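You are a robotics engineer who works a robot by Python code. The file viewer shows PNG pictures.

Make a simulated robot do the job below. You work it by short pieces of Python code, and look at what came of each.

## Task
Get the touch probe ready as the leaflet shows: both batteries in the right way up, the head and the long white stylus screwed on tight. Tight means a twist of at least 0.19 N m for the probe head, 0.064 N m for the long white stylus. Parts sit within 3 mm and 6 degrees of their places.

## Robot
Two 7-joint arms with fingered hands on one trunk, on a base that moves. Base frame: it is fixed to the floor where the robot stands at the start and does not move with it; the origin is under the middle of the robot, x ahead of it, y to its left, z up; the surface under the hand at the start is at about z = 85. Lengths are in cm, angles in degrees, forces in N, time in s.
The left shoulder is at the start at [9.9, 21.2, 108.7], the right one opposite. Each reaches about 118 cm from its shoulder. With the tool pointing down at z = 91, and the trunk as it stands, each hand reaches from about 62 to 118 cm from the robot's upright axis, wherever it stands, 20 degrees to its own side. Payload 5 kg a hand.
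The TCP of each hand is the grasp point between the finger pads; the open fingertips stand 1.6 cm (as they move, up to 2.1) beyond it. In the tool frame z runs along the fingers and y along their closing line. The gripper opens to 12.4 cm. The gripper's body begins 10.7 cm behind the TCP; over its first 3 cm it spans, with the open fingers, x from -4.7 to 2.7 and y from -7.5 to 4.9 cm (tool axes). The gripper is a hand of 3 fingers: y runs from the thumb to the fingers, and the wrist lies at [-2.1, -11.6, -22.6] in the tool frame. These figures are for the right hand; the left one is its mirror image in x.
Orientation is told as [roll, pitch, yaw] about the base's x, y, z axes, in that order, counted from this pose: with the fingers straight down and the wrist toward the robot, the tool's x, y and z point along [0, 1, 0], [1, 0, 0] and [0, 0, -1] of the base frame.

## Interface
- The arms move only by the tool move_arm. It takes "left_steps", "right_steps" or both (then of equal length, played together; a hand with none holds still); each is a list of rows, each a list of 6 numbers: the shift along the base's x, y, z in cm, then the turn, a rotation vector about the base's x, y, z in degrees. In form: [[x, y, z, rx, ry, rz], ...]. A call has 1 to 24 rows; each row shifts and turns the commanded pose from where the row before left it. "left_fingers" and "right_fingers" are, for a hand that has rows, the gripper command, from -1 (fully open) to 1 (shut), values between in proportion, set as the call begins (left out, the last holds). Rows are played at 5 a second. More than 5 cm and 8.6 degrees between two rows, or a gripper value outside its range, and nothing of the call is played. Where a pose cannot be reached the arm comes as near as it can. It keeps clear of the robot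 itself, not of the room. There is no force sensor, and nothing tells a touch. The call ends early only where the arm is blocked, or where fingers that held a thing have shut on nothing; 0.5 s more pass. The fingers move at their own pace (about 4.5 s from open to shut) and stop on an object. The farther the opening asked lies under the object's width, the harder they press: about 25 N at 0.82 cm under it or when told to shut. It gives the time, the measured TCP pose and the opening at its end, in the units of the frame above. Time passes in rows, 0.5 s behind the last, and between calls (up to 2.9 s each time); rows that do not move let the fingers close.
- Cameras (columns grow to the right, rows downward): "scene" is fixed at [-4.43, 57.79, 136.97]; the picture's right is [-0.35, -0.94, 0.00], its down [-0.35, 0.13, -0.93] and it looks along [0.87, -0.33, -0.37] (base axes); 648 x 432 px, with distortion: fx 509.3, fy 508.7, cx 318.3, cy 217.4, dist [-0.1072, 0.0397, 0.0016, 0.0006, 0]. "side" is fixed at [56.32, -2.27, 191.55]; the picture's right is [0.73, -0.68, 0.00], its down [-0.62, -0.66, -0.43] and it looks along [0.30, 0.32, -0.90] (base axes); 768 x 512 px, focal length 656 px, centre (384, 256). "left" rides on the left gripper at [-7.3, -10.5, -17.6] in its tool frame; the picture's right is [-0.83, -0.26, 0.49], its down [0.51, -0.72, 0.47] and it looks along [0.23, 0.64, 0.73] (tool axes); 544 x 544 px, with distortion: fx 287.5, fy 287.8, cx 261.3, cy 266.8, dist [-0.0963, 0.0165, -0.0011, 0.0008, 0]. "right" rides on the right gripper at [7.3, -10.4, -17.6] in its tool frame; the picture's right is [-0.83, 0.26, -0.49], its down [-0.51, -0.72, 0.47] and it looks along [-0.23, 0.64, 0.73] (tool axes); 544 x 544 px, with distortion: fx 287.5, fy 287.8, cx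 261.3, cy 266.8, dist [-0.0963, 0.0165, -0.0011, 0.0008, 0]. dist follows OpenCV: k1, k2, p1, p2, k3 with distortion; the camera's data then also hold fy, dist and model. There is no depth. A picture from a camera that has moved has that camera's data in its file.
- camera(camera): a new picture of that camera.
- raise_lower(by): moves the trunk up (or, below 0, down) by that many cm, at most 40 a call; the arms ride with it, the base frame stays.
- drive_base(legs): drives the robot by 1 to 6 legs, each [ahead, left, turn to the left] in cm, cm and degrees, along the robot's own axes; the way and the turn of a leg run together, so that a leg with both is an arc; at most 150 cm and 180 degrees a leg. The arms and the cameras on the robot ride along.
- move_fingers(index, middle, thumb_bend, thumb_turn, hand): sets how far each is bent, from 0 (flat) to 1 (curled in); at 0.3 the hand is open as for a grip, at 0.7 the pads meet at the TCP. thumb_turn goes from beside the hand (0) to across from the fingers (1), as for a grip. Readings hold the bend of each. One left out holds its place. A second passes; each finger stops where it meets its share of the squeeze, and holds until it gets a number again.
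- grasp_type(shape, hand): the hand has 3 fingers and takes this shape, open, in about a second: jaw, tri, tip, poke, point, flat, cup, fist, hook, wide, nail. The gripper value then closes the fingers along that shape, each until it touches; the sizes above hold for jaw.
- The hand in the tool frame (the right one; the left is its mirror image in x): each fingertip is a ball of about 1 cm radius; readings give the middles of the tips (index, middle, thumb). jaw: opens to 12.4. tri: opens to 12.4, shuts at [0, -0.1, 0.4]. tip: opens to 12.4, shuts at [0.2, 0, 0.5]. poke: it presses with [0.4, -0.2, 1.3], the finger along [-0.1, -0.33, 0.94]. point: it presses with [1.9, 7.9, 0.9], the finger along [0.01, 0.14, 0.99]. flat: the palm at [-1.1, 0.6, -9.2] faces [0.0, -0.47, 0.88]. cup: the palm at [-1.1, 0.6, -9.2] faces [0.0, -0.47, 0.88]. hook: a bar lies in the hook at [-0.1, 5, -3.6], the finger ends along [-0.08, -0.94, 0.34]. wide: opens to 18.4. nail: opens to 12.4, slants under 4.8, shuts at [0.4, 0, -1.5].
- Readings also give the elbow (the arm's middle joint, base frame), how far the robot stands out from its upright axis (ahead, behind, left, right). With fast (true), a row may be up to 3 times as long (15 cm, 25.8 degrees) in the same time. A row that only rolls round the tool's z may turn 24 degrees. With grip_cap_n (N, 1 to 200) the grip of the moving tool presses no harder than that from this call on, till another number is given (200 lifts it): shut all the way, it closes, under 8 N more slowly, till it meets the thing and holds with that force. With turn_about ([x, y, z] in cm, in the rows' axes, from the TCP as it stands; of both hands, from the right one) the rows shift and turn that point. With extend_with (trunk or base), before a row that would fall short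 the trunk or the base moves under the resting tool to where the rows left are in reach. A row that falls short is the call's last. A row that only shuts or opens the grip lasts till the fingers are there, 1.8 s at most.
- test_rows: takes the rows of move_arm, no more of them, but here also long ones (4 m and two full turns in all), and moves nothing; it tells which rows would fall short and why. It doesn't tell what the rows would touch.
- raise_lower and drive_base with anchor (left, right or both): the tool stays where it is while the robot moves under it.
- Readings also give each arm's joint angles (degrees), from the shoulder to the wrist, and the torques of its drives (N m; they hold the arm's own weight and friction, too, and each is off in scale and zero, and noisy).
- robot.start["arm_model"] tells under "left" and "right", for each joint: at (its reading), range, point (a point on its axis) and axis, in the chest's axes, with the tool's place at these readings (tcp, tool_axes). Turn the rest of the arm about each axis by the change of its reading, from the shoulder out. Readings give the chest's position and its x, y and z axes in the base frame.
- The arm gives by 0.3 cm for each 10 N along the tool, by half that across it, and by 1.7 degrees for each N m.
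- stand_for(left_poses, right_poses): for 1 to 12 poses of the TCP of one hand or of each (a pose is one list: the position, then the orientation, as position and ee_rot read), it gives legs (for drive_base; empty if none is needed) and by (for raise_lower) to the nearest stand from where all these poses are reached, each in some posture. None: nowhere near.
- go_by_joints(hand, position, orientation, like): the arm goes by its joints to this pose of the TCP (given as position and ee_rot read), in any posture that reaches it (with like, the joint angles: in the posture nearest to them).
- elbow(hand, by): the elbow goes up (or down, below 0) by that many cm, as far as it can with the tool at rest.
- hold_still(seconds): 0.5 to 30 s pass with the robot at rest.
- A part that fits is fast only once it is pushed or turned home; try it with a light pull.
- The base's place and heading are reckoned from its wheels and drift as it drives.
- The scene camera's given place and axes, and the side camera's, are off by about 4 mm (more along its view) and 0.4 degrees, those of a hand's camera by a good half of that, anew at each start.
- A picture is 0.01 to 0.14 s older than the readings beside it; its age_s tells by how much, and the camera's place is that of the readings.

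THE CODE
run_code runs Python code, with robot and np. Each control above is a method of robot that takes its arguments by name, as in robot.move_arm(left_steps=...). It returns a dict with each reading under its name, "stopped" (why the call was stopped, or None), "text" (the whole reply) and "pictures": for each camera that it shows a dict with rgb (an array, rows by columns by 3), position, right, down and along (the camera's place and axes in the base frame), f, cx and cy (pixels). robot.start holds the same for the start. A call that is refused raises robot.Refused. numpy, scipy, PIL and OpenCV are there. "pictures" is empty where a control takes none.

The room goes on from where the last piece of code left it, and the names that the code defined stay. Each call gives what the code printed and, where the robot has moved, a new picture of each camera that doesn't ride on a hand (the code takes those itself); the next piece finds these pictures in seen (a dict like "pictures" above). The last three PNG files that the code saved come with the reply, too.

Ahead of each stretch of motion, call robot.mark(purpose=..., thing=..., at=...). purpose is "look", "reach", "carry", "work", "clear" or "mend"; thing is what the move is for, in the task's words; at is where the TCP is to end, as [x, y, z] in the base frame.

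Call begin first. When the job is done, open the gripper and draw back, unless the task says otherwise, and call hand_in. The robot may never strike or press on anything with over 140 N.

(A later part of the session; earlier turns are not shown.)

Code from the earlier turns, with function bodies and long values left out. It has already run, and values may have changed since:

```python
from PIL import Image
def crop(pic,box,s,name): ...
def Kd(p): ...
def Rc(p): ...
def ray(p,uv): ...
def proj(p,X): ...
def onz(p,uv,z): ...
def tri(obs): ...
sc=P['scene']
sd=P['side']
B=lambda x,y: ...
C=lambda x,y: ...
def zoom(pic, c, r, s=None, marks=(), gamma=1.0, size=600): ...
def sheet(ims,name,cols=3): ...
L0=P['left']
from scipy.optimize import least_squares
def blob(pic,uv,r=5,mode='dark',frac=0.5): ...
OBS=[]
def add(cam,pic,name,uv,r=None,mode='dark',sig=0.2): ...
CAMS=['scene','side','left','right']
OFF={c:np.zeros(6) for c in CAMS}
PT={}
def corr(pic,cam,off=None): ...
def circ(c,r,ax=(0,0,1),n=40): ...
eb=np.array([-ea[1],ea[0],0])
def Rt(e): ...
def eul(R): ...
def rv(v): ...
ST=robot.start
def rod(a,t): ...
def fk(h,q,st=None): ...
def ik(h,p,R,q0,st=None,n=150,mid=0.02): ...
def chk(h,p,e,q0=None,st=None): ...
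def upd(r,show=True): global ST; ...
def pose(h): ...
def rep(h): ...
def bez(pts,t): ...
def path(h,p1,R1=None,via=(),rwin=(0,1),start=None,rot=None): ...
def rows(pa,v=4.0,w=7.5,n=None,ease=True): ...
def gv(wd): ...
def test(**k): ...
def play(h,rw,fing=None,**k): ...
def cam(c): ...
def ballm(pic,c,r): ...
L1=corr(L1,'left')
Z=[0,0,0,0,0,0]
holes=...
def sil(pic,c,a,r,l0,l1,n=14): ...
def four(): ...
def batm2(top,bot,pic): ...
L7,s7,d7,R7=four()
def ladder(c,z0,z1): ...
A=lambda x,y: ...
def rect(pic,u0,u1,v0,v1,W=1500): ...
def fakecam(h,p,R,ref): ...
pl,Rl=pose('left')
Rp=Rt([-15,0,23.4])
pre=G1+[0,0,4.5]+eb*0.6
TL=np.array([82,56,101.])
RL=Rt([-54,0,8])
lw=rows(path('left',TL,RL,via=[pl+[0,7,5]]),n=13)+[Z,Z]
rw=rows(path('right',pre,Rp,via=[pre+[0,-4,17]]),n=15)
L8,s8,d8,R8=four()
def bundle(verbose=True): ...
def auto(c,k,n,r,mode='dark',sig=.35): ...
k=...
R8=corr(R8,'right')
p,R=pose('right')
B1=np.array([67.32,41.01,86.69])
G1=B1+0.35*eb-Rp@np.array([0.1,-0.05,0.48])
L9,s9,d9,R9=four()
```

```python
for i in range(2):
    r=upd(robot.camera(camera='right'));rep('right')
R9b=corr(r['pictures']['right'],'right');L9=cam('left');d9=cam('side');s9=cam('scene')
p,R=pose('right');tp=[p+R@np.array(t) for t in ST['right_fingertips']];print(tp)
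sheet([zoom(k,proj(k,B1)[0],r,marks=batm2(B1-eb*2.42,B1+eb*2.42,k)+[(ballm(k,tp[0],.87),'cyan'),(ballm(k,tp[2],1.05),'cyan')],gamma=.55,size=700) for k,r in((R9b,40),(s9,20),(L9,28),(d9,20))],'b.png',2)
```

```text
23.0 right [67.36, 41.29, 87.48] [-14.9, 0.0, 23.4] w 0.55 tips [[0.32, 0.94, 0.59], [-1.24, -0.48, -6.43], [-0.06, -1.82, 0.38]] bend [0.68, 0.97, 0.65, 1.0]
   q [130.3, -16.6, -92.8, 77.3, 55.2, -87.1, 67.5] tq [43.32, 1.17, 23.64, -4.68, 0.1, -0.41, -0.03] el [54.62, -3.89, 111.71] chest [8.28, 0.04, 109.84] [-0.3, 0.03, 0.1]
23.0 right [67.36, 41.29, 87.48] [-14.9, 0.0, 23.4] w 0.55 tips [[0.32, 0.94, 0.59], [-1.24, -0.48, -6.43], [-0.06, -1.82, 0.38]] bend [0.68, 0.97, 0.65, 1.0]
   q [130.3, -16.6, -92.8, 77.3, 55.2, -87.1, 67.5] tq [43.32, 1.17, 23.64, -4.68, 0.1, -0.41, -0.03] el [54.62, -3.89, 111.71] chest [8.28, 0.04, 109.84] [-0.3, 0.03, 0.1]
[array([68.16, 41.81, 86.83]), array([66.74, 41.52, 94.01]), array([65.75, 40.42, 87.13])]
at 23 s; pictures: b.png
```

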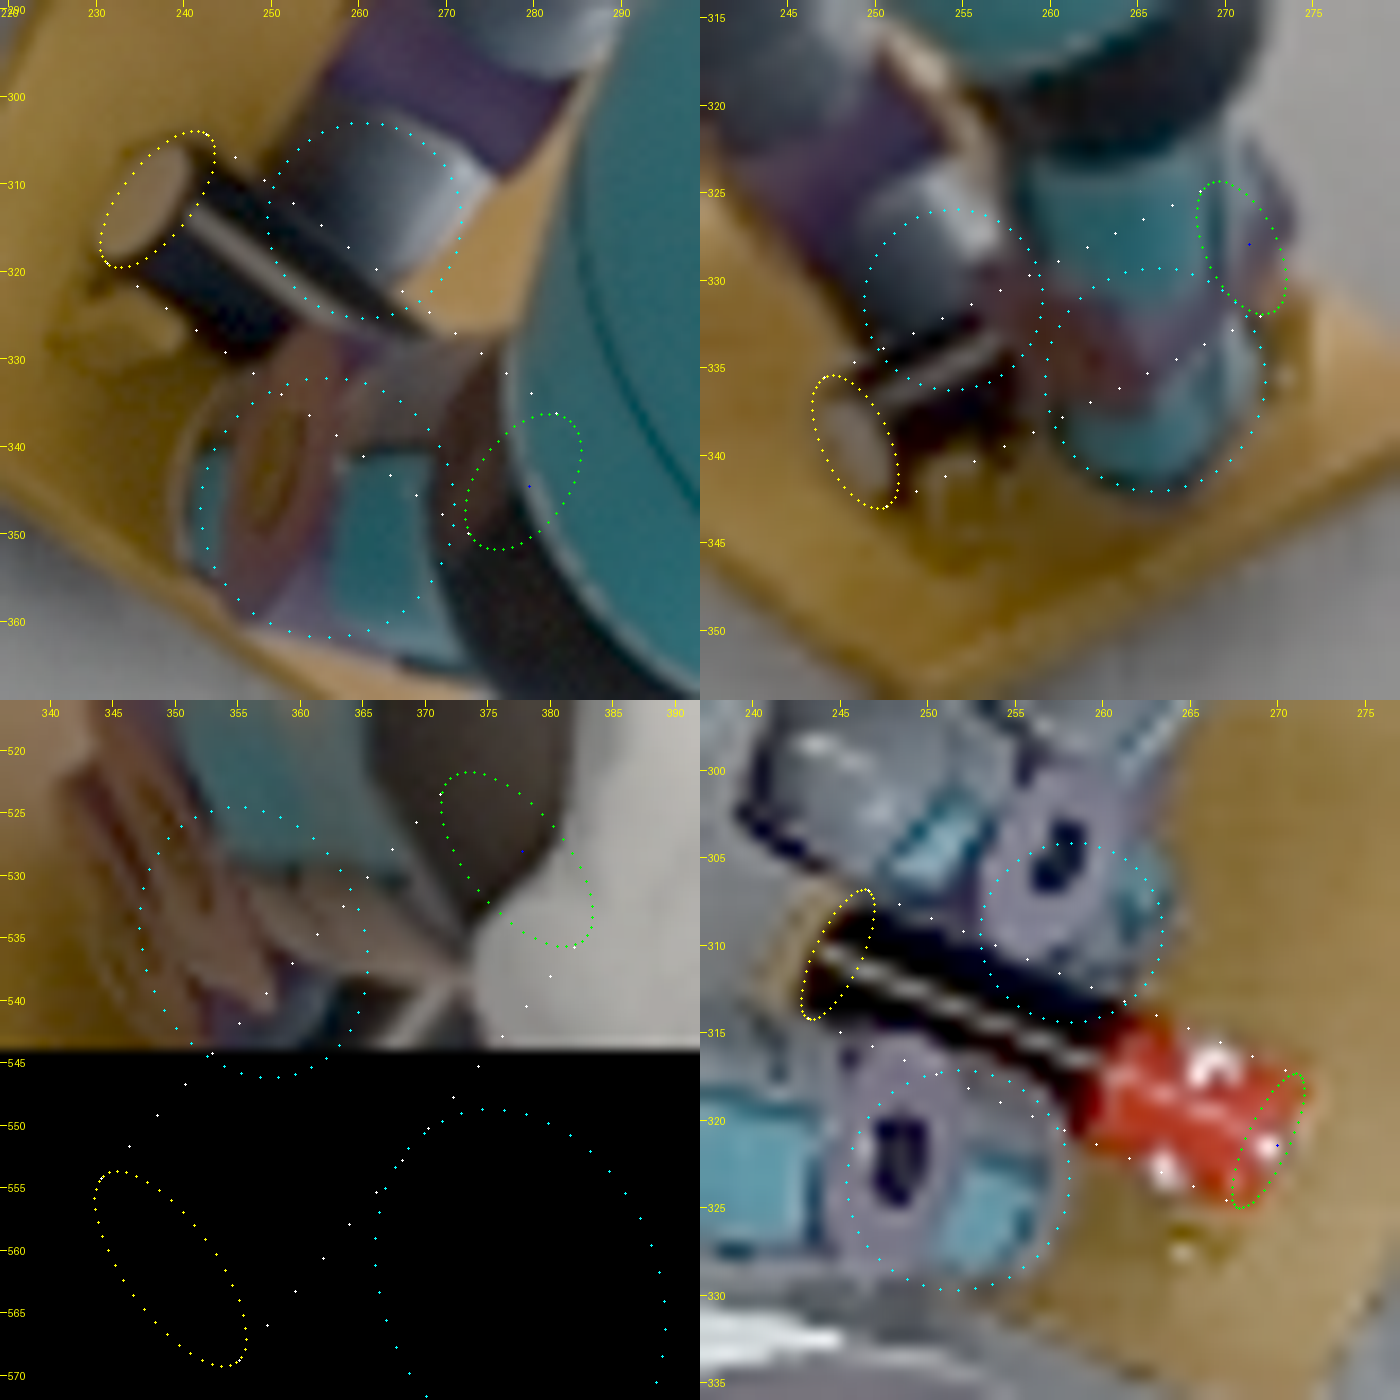

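```python
robot.mark(purpose='carry',thing='second battery',at=[77.8,23.2,94.7])
play('right',[[0,0,.25,0,0,0],[0,0,.35,0,0,0]])
L9,s9,d9,R9=four();Bq=B1+[0,0,.45]
p,R=pose('right');tp=[p+R@np.array(t) for t in ST['right_fingertips']];print(tp)
sheet([zoom(k,proj(k,B1)[0],r,marks=batm2(Bq-eb*2.42,Bq+eb*2.42,k)+[(ballm(k,tp[0],.87),'cyan'),(ballm(k,tp[2],1.05),'cyan')],gamma=.55,size=600) for k,r in((R9,40),(s9,20),(d9,20))],'b.png',3)
```

```text
23.9 right [67.39, 41.3, 87.75] [-14.8, 0.2, 23.4] w 0.72 tips [[0.28, 0.95, 0.49], [-1.34, -0.35, -7.01], [-0.03, -1.85, 0.36]] bend [0.68, 1.0, 0.65, 1.0]
   q [130.5, -16.5, -92.5, 77.4, 55.5, -87.3, 67.1] tq [47.94, 1.04, 27.04, -4.78, -0.57, -0.07, 0.05] el [54.29, -3.85, 112.11] chest [8.32, 0.07, 109.84] [-0.3, 0.03, 0.1]
[array([68.2 , 41.81, 87.2 ]), array([66.89, 41.63, 94.87]), array([65.74, 40.45, 87.42])]
at 24 s; pictures: scene, side, b.png
```

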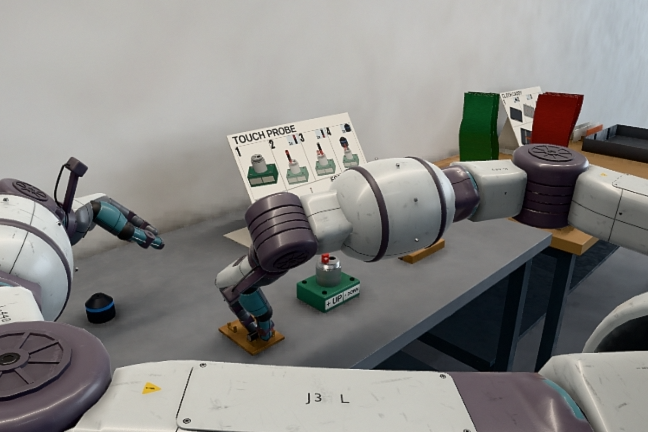

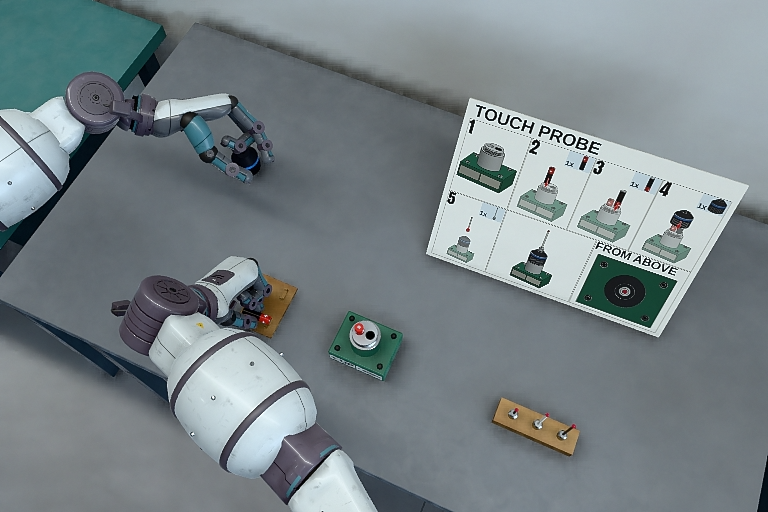

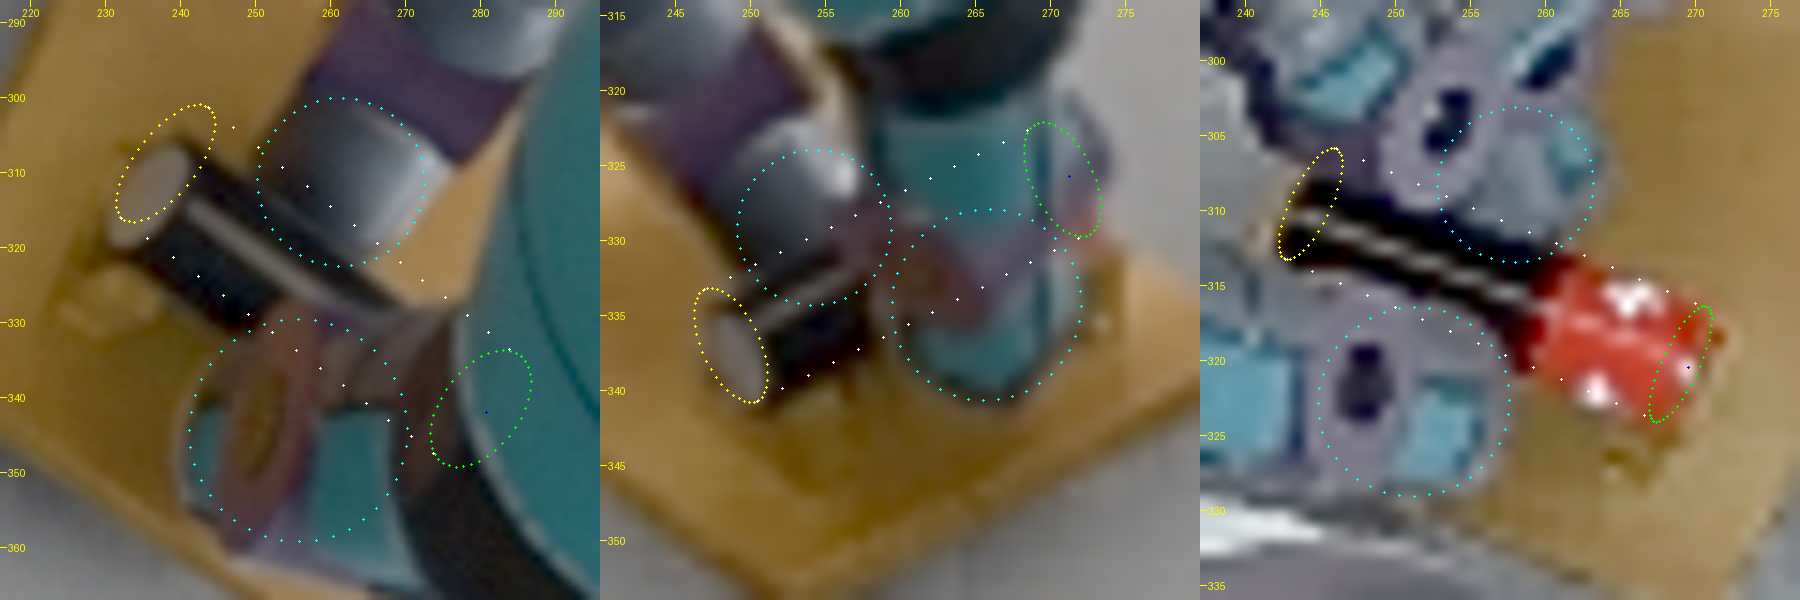

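```python
play('right',[[0,0,.4,0,0,0],[0,0,.5,0,0,0]])
L10,s10,d10,R10=four()
sheet([zoom(k,(256,322),32,gamma=.55,size=600) for k in(R9b,R9,R10)],'b.png',3)
```

```text
24.8 right [67.35, 41.39, 88.58] [-15.0, 0.3, 23.5] w 0.64 tips [[0.34, 1.01, 0.55], [-1.23, -0.3, -7.13], [-0.03, -1.85, 0.36]] bend [0.68, 1.0, 0.65, 1.0]
   q [130.9, -16.5, -91.9, 77.3, 55.8, -87.8, 66.7] tq [47.59, 0.91, 27.58, -4.59, -0.59, -0.13, 0.08] el [54.75, -4.12, 112.41] chest [8.33, 0.08, 109.83] [-0.3, 0.03, 0.1]
at 25 s; pictures: scene, side, b.png
```

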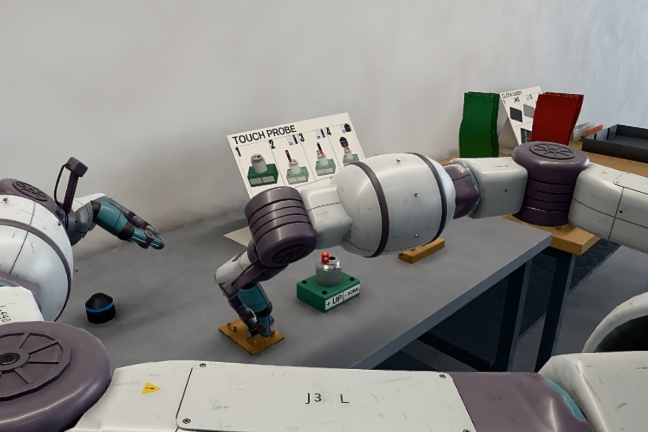

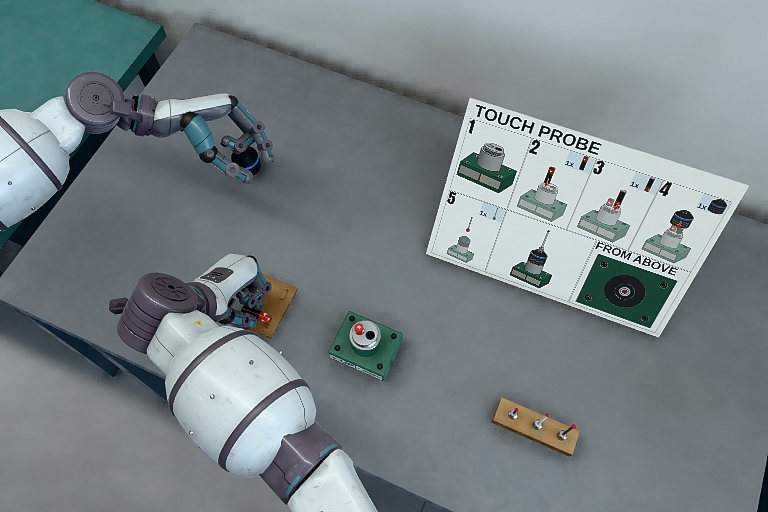

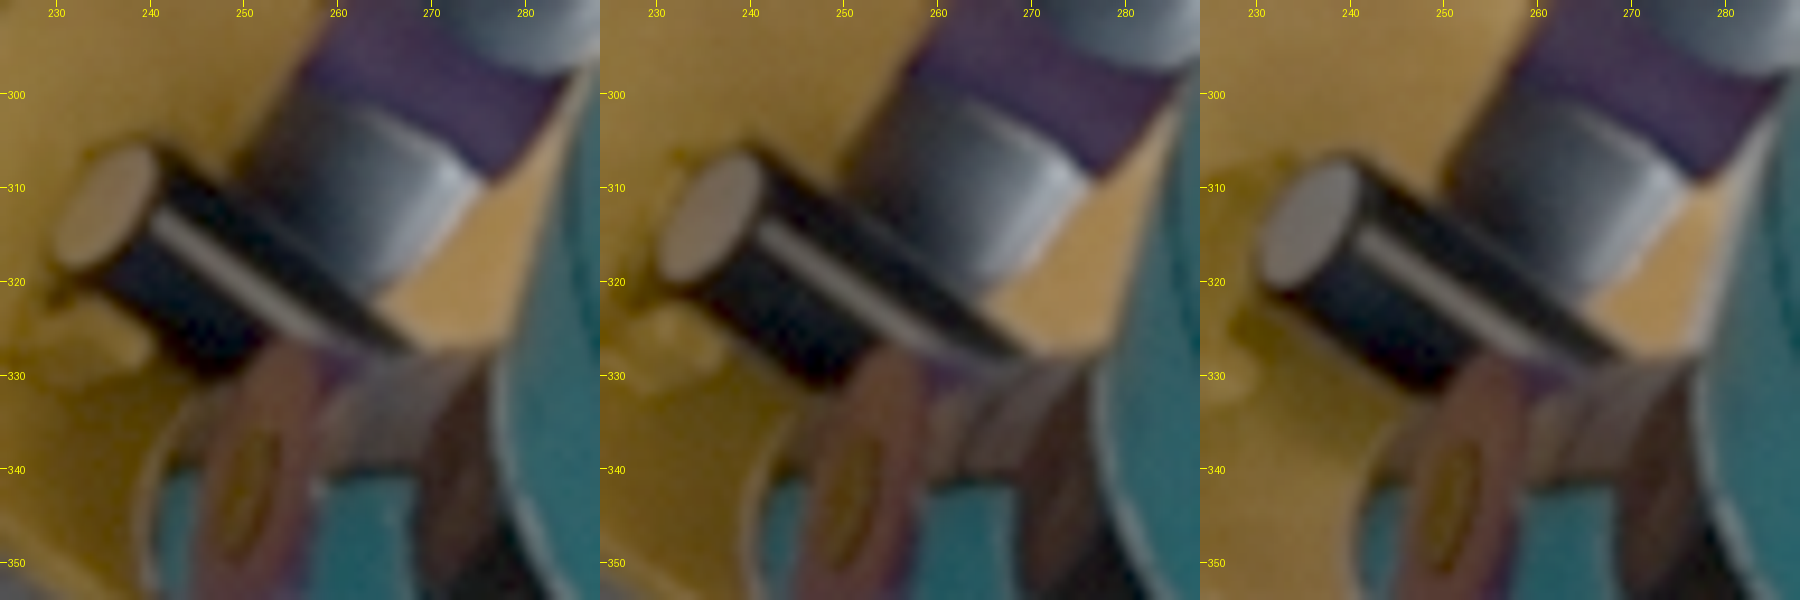

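```python
p,R=pose('right'); Rg=Rt([-14.9,0,23.4]); bc_t=Rg.T@(B1-np.array([67.37,41.35,87.43]))+[0,-.1,0.03]; ba_t=Rg.T@(-eb); print(bc_t,ba_t)
Rq=Rt([75,0,24]);print(Rq@ba_t)
T=PT['hR']-0.2*eb+[0,0,2.45+2.0]-Rq@bc_t; print(T)
pa=path('right',T,Rq,via=[p+[0,-2,9],T+[-4,2,4]],rwin=(0.0,0.98)); rw=rows(pa,v=2.6,w=7.0); print(len(rw)); print((p+np.cumsum(np.array(rw)[:,:3],0))[-7:]); t=test(right_steps=rw)
if 'every row is in reach' in t['text']:
    robot.mark(purpose='carry',thing='second battery',at=(T-[0,0,3.2]).round(1).tolist())
    play('right',rw)
    L11,s11,d11,R11=four()
    p,R=pose('right'); c=p+R@bc_t;a=R@ba_t;print(c,a)
    sheet([zoom(k,proj(k,c-[0,0,1])[0],r,marks=batm2(c+a*2.42,c-a*2.42,k)+holes(),gamma=.7,size=800) for k,r in((L11,30),(s11,22),(d11,18),(R11,45))],'a.png',2)
```

```text
[-0.09 -0.28  0.82] [-0.97 -0.01  0.26]
[-0.01 -0.   -1.  ]
[78.24 22.93 97.88]
16
[[72.57 29.89 98.88]
 [73.33 28.64 99.17]
 [74.17 27.35 99.34]
 [75.12 26.   99.37]
 [76.36 24.49 99.1 ]
 [77.64 23.3  98.4 ]
 [78.24 22.93 97.88]]
every row is in reach
right fingertips at the last pose, as now bent (base frame): [[79.0, 23.9, 98.1], [80.9, 16.2, 98.6], [76.4, 22.5, 97.9]]
28.5 right [78.31, 22.89, 97.99] [74.9, 0.2, 23.9] w 0.52 tips [[0.32, 1.09, 0.55], [-1.23, -0.14, -7.07], [0.0, -1.75, 0.39]] bend [0.66, 1.0, 0.65, 1.0]
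   q [96.5, 20.6, -55.6, 90.7, 93.1, -38.2, 50.1] tq [52.8, -1.79, 25.79, 2.51, 0.78, 1.81, -0.12] el [50.69, -35.14, 87.82] chest [8.32, 0.08, 109.86] [-0.3, 0.03, 0.1]
[77.74 23.48 97.69] [-0.01 -0.01 -1.  ]
at 28 s; pictures: scene, side, a.png
```

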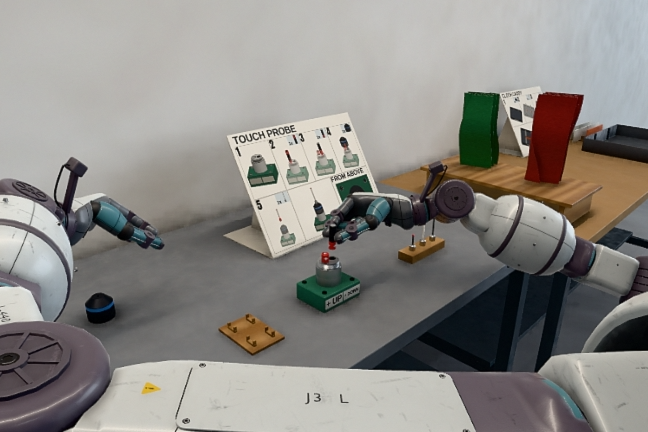

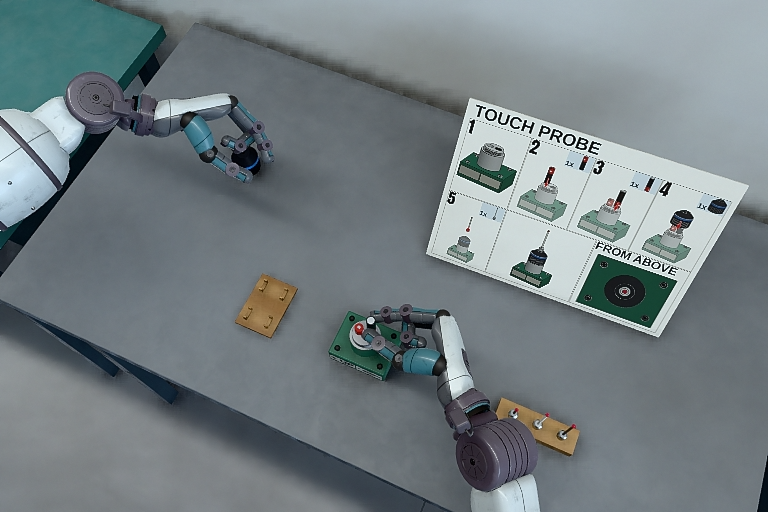

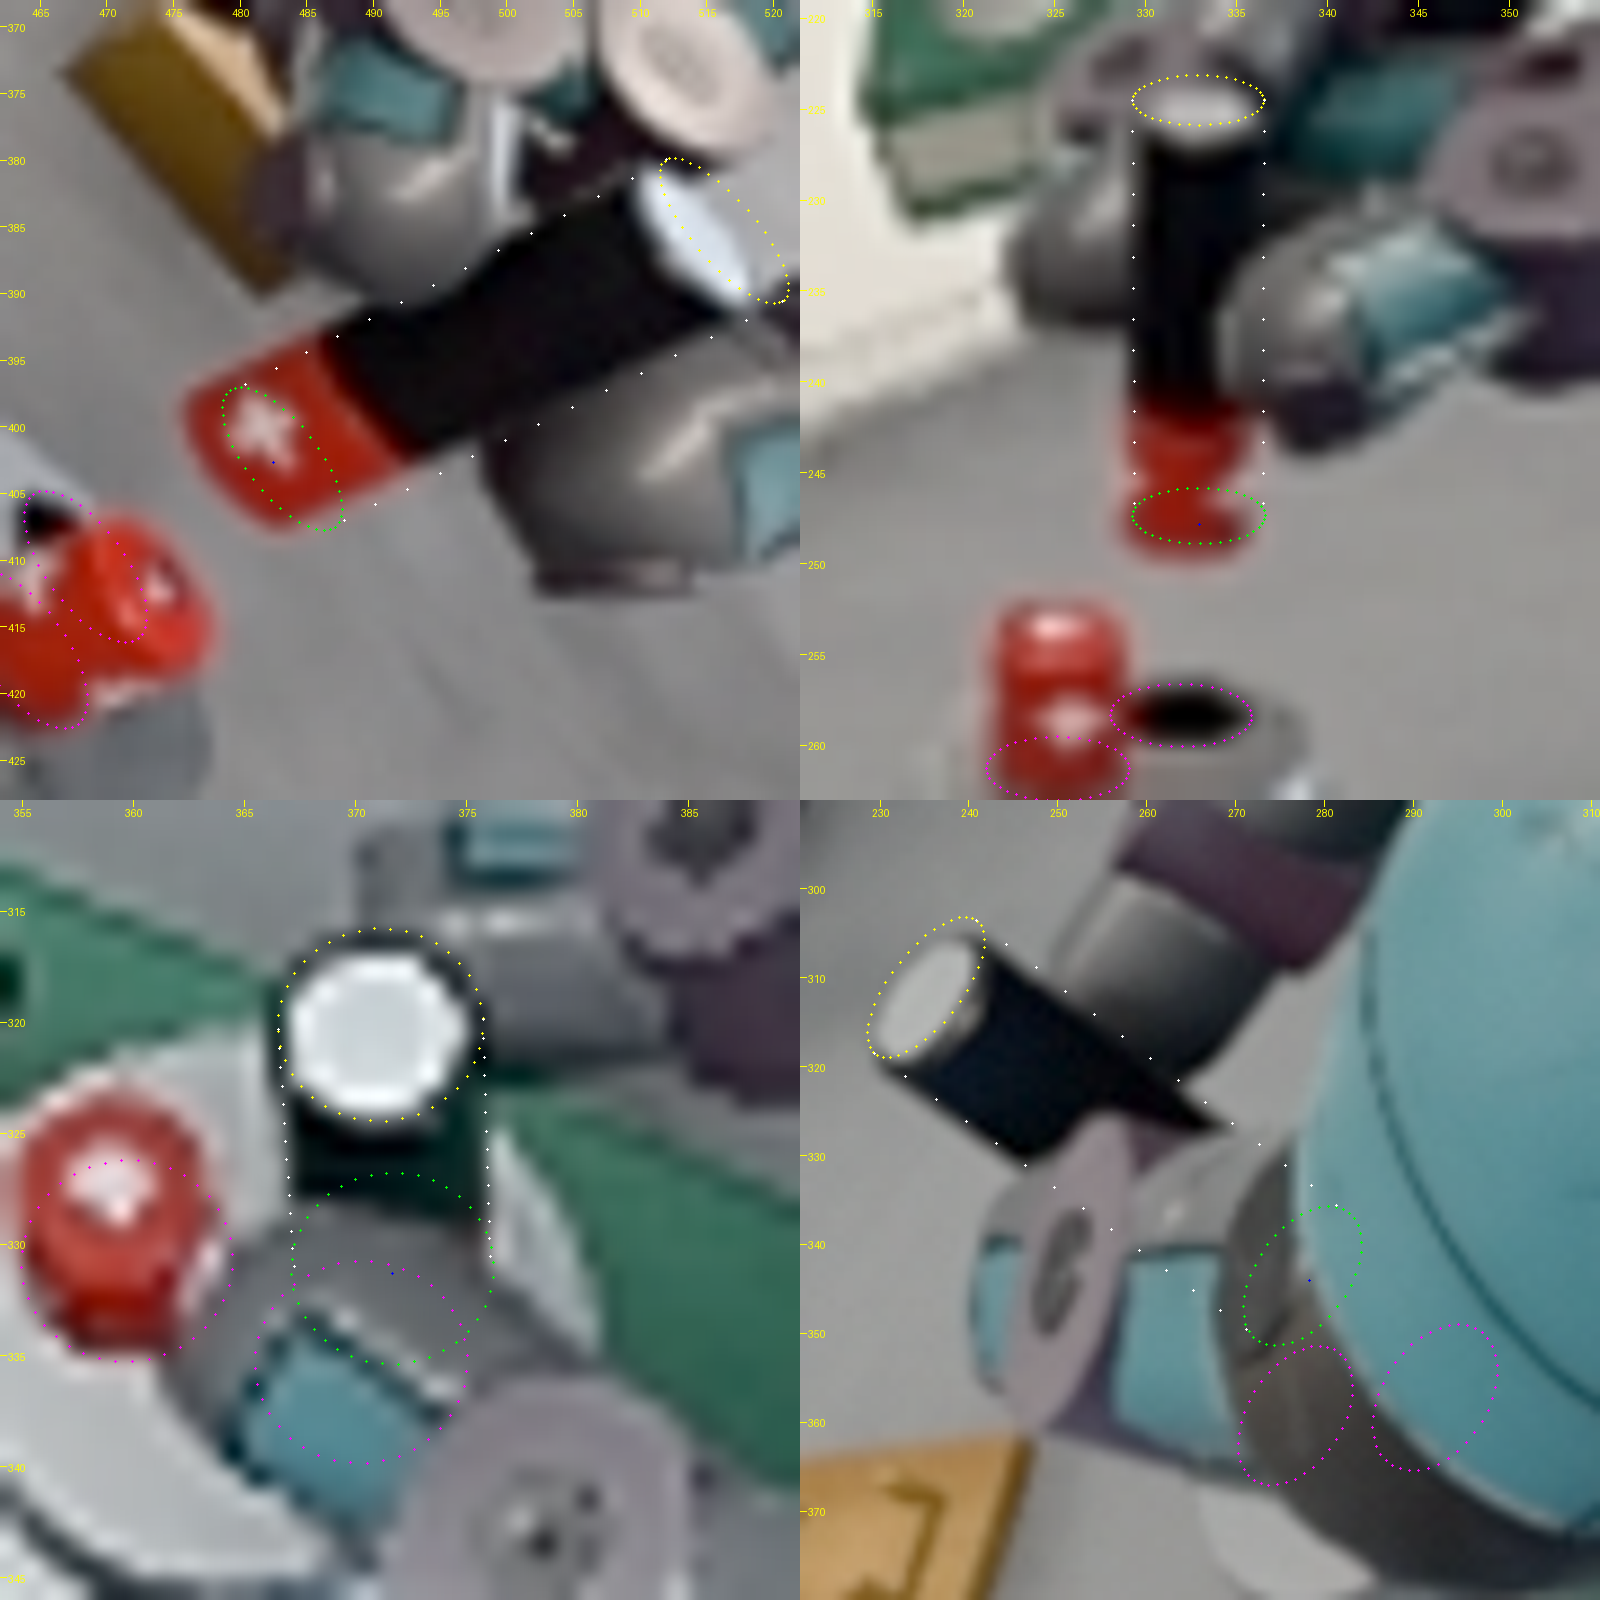

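```python
def anchor(k,c,items):
    k=corr(k,c);ob=[]
    for n,r in items:
        u=proj(k,PT[n])[0];b,_=blob(k,u,r)
        if b is not None: b,_=blob(k,b,r)
        if b is not None and np.linalg.norm(b-u)<4: ob.append((PT[n],b)); print(c,n,b-u)
    if not ob: return k
    f=lambda x:np.r_[x/np.array([.07]*3+[.08]*3),((proj(corr(k,c,OFF[c]+x),[o[0] for o in ob])-np.array([o[1] for o in ob]))/.2).ravel()]
    return corr(k,c,OFF[c]+least_squares(f,np.zeros(6)).x)
L11=anchor(L11,'left',[('bFL',5),('bBL',5)])
top,e=tri([(s11,(333.0,225.1)),(d11,(371.0,320.4)),(L11,(514.4,385.8))]);print(top,e,top-PT['hR'])
bot,e=tri([(s11,(332.4,248.3)),(L11,(480.6,402.4))]);print(bot,e,bot-PT['hR'])
n1,e=tri([(s11,(325.1,253.3)),(d11,(359.0,327.3)),(L11,(474.2,411.9))]);print('cell1',n1-PT['hL'],e)
sheet([zoom(k,proj(k,(top+bot)/2-[0,0,1])[0],r,marks=batm2(bot-[0,0,.1],top,k)+holes()+[(circ((PT['hL']+PT['hR'])/2,2.0),'cyan')],gamma=.7,size=800) for k,r in((L11,38),(s11,22))],'a.png',2)
```

```text
left bFL [-0.81  0.17]
left bBL [-0.83  0.05]
[77.76 23.5  99.99] [0.02, 0.02, 0.02] [ 0.17 -0.2   6.86]
[77.8  23.53 95.18] [0.03, 0.03] [ 0.21 -0.17  2.05]
cell1 [-0.05  0.03  1.71] [0.02, 0.02, 0.0]
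at 28 s; pictures: a.png
```

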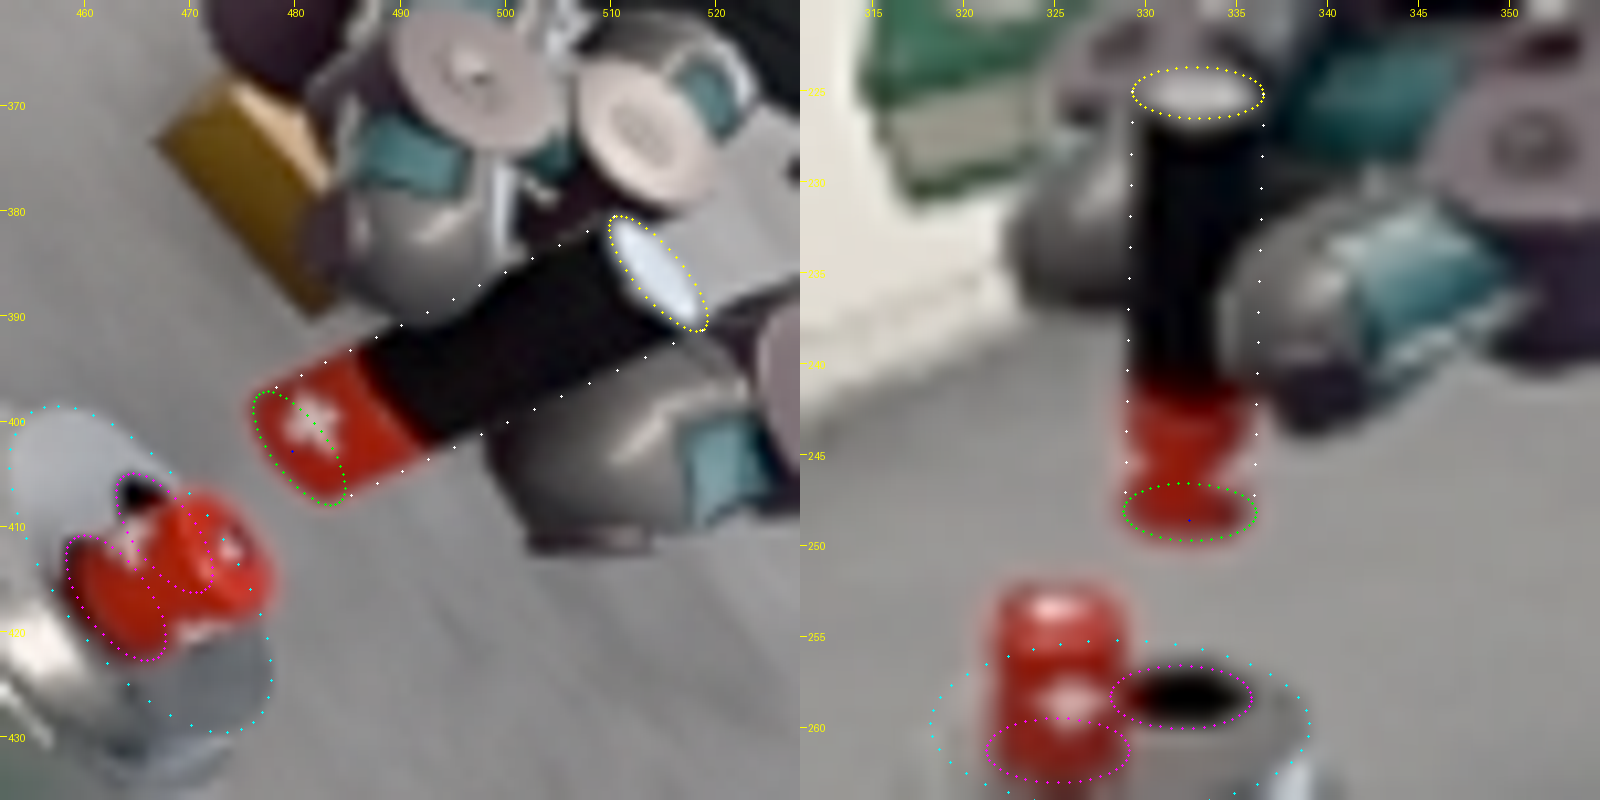

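```python
d=np.array([-.19,.17,-1.7])
play('right',[[-.12,.1,-.6,0,0,0],[-.07,.07,-.7,0,0,0],[0,0,-.4,0,0,0]])
L12,s12,d12,R12=four();L12=anchor(L12,'left',[('bFL',5),('bBL',5)])
t2,b2=top+d,bot+d
sheet([zoom(k,proj(k,(t2+b2)/2-[0,0,.3])[0],r,marks=batm2(b2-[0,0,.1],t2,k)+holes(),gamma=.7,size=800) for k,r in((L12,26),(s12,18),(d12,14),(R12,45))],'a.png',2)
```

```text
29.4 right [78.07, 23.11, 96.31] [74.9, 0.3, 23.8] w 0.53 tips [[0.25, 1.04, 0.57], [-1.23, -0.14, -7.07], [0.06, -1.91, 0.34]] bend [0.67, 1.0, 0.65, 1.0]
   q [95.2, 20.5, -55.7, 90.6, 92.8, -37.7, 49.1] tq [53.2, -1.9, 26.68, 2.7, 0.82, 1.69, -0.2] el [50.32, -34.94, 86.7] chest [8.33, 0.08, 109.85] [-0.3, 0.03, 0.1]
left bFL [-0.83  0.04]
left bBL [-0.92 -0.04]
at 29 s; pictures: scene, side, a.png
```

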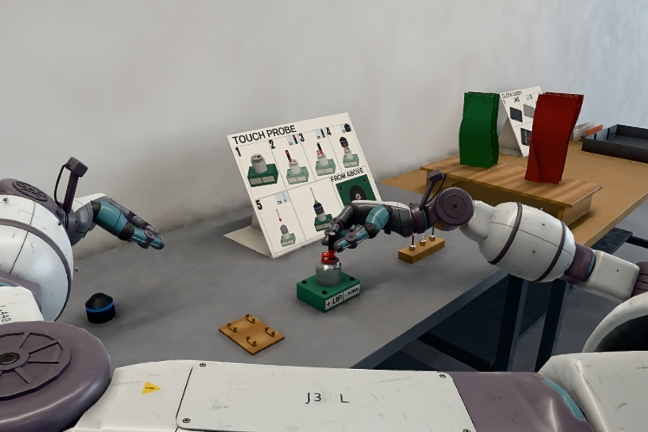

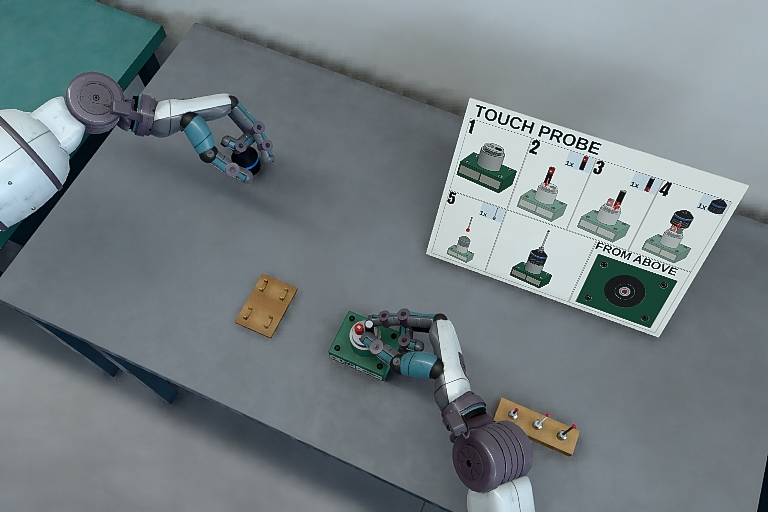

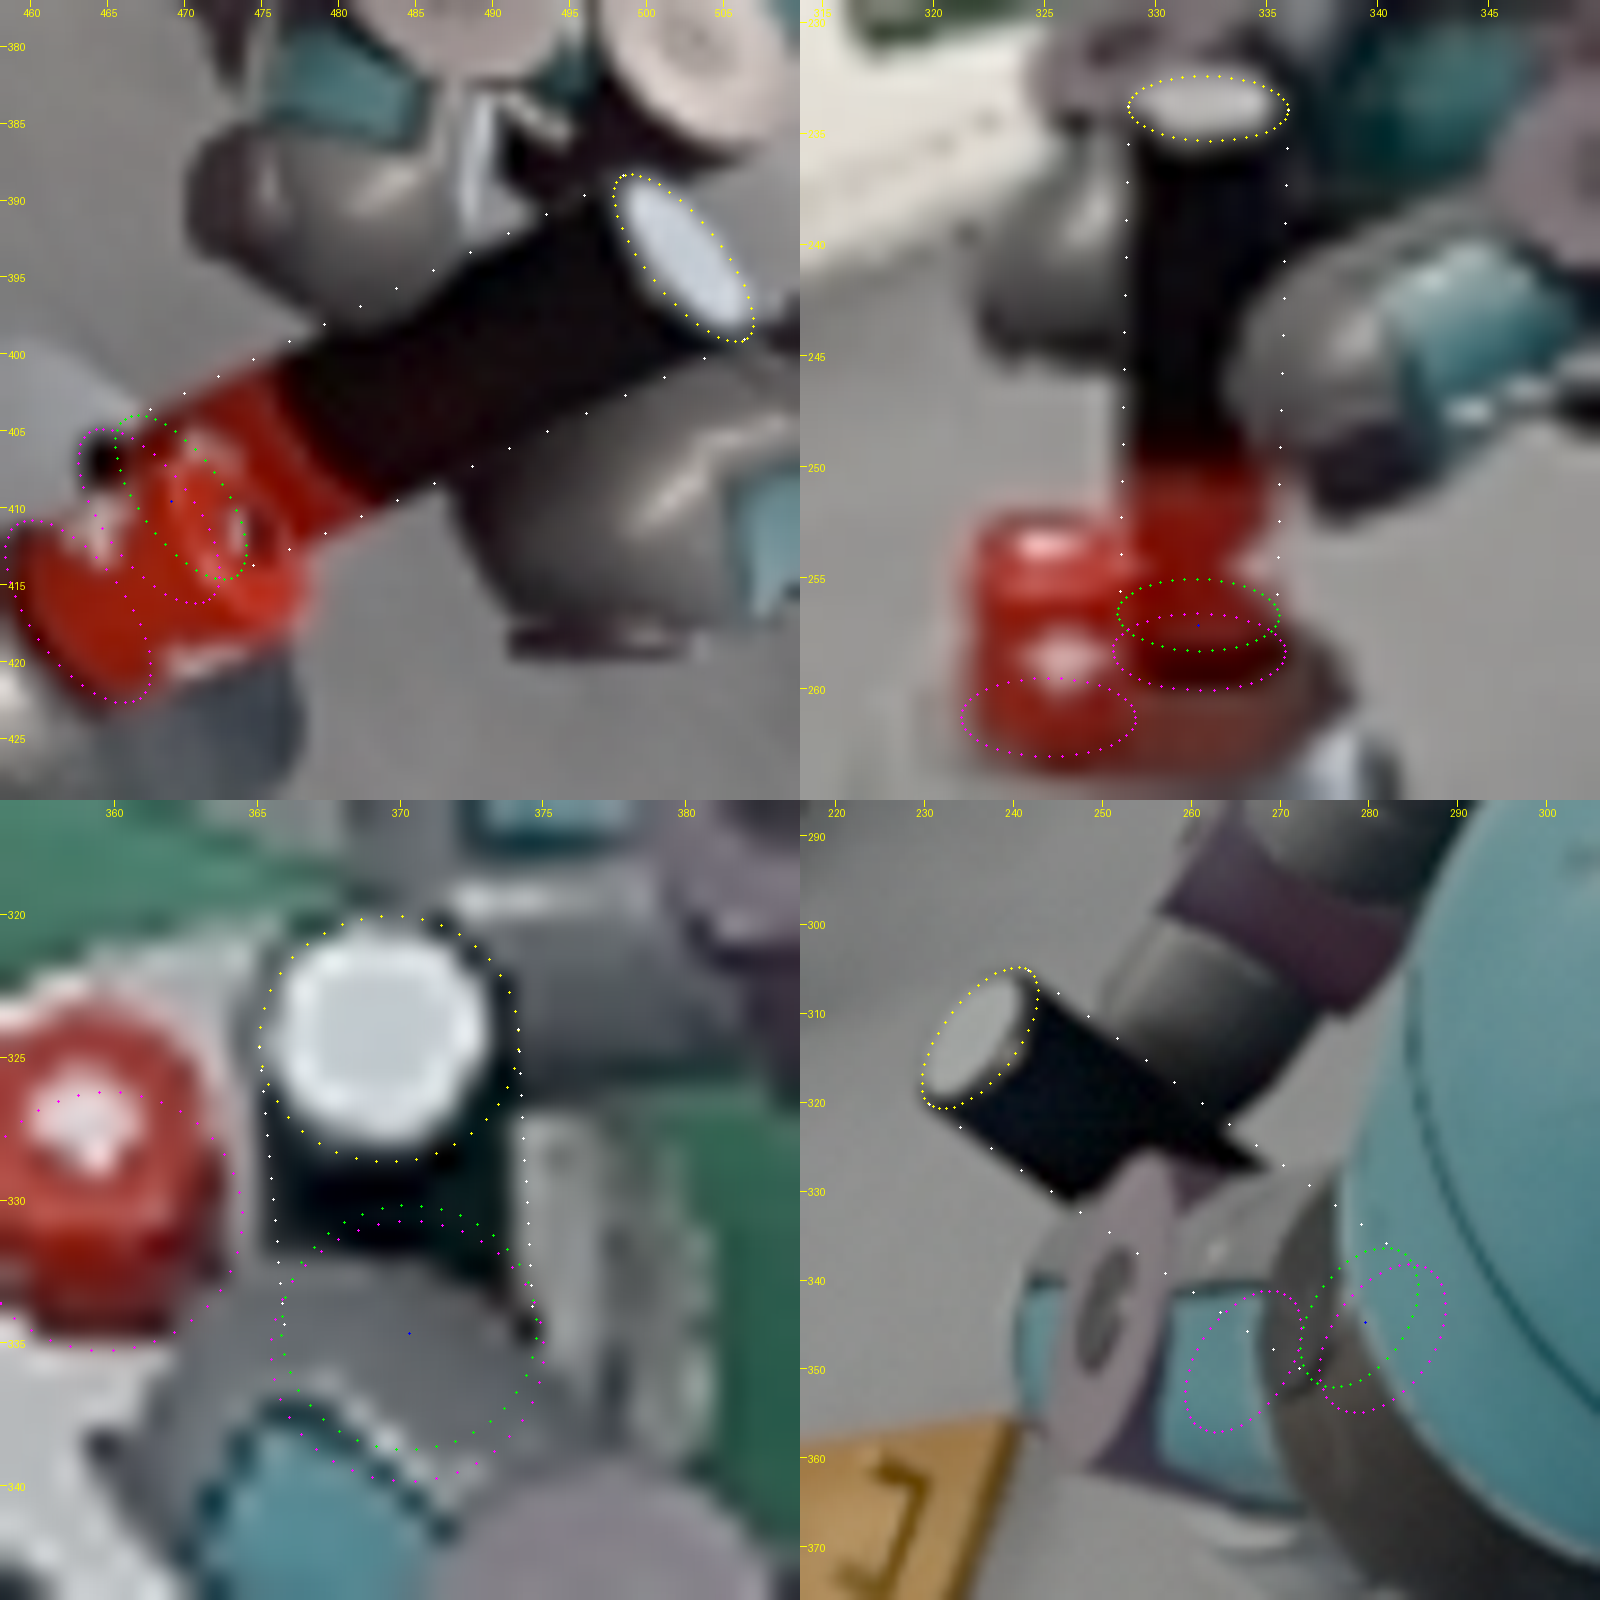

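```python
play('right',[[0.01,-.03,-.2,0,0,0],[0,0,-.25,0,0,0],[0,0,-.25,0,0,0],[0,0,-.3,0,0,0],[0,0,-.3,0,0,0],[0,0,-.2,0,0,0]])
L13,s13,d13,R13=four();L13=anchor(L13,'left',[('bFL',5),('bBL',5)])
t3,b3=t2-[0,0,1.5],b2-[0,0,1.5]
sheet([zoom(k,proj(k,(t3+b3)/2)[0],r,marks=batm2(b3-[0,0,.1],t3,k)+holes(),gamma=.7,size=600) for k,r in((L13,26),(s13,18),(d13,14),(R13,45))],'a.png',2)
```

```text
30.8 right [78.14, 22.94, 94.89] [74.8, 0.3, 23.8] w 0.53 tips [[0.25, 1.04, 0.57], [-1.23, -0.14, -7.07], [0.06, -1.91, 0.34]] bend [0.67, 1.0, 0.65, 1.0]
   q [94.1, 20.4, -55.6, 90.2, 93.1, -37.5, 47.5] tq [52.7, -2.07, 26.55, 2.92, 0.9, 1.8, -0.15] el [49.87, -35.22, 86.19] chest [8.33, 0.08, 109.85] [-0.3, 0.03, 0.1]
left bFL [-0.89  0.1 ]
left bBL [-0.95  0.01]
at 31 s; pictures: scene, side, a.png
```

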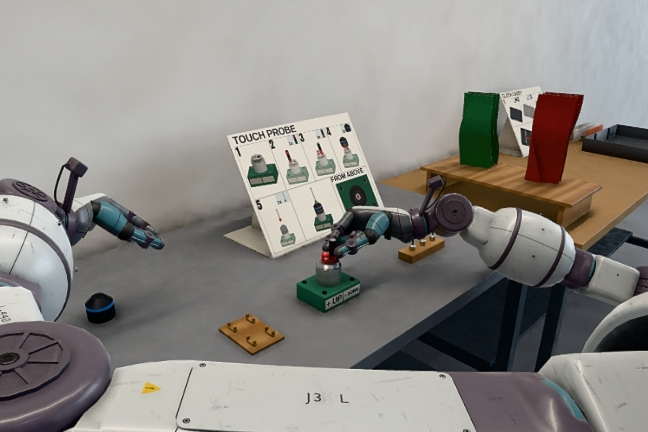

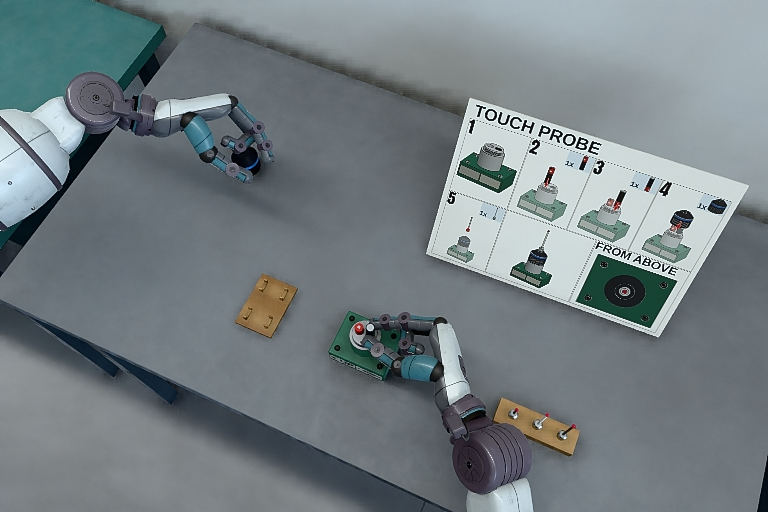

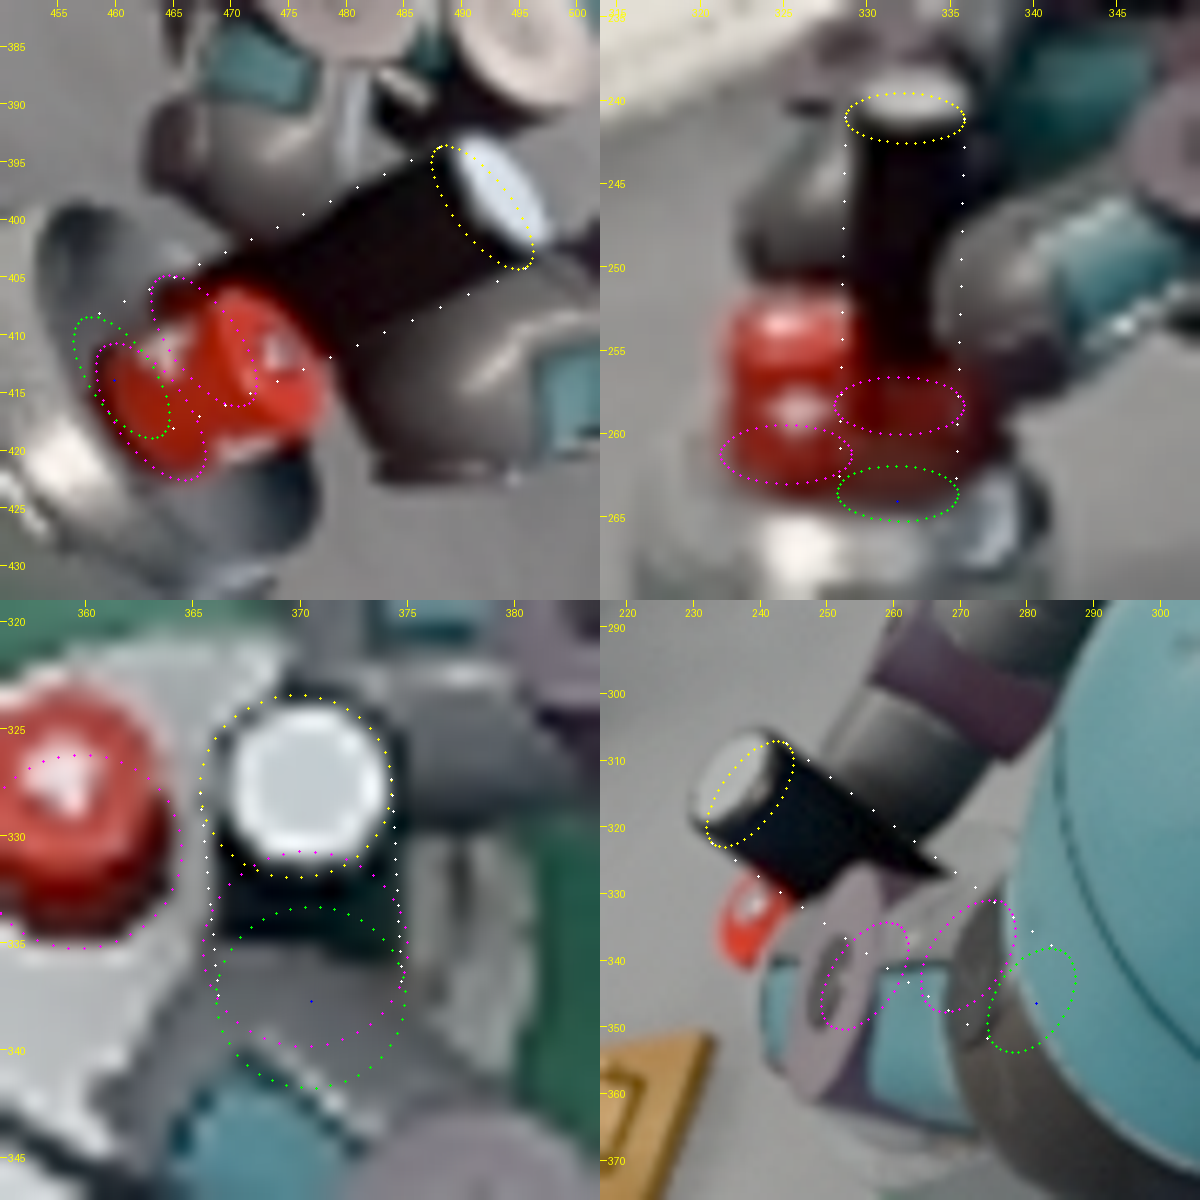

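```python
robot.mark(purpose='clear',thing='second battery',at=(pose('right')[0]-[0,0,.2]).round(1).tolist())
play('right',[[-.04,.06,-.2,0,0,0],Z,Z,Z],gv(2.8))
L14,s14,d14,R14=four();L14=anchor(L14,'left',[('bFL',5),('bBL',5)])
m=[(circ(PT['hR']+[0,0,1.7],.68),'yellow')]+holes()
sheet([zoom(k,proj(k,PT['hR']+[0,0,1])[0],r,marks=m,gamma=.7,size=600) for k,r in((L14,26),(s14,18),(d14,14),(R14,45))],'a.png',2)
```

```text
32.1 right [78.09, 22.92, 94.61] [74.8, 0.3, 23.8] w 2.91 tips [[0.18, 2.46, 0.52], [-1.15, -0.47, -6.1], [-0.03, -2.77, 0.43]] bend [0.6, 0.95, 0.6, 1.0]
   q [93.9, 20.3, -55.6, 90.1, 93.1, -37.4, 47.3] tq [52.95, -1.63, 25.84, 2.84, 0.84, 1.68, -0.2] el [49.65, -34.87, 85.69] chest [8.33, 0.08, 109.85] [-0.3, 0.03, 0.1]
left bFL [-0.84  0.08]
left bBL [-0.95  0.04]
at 32 s; pictures: scene, side, a.png
```

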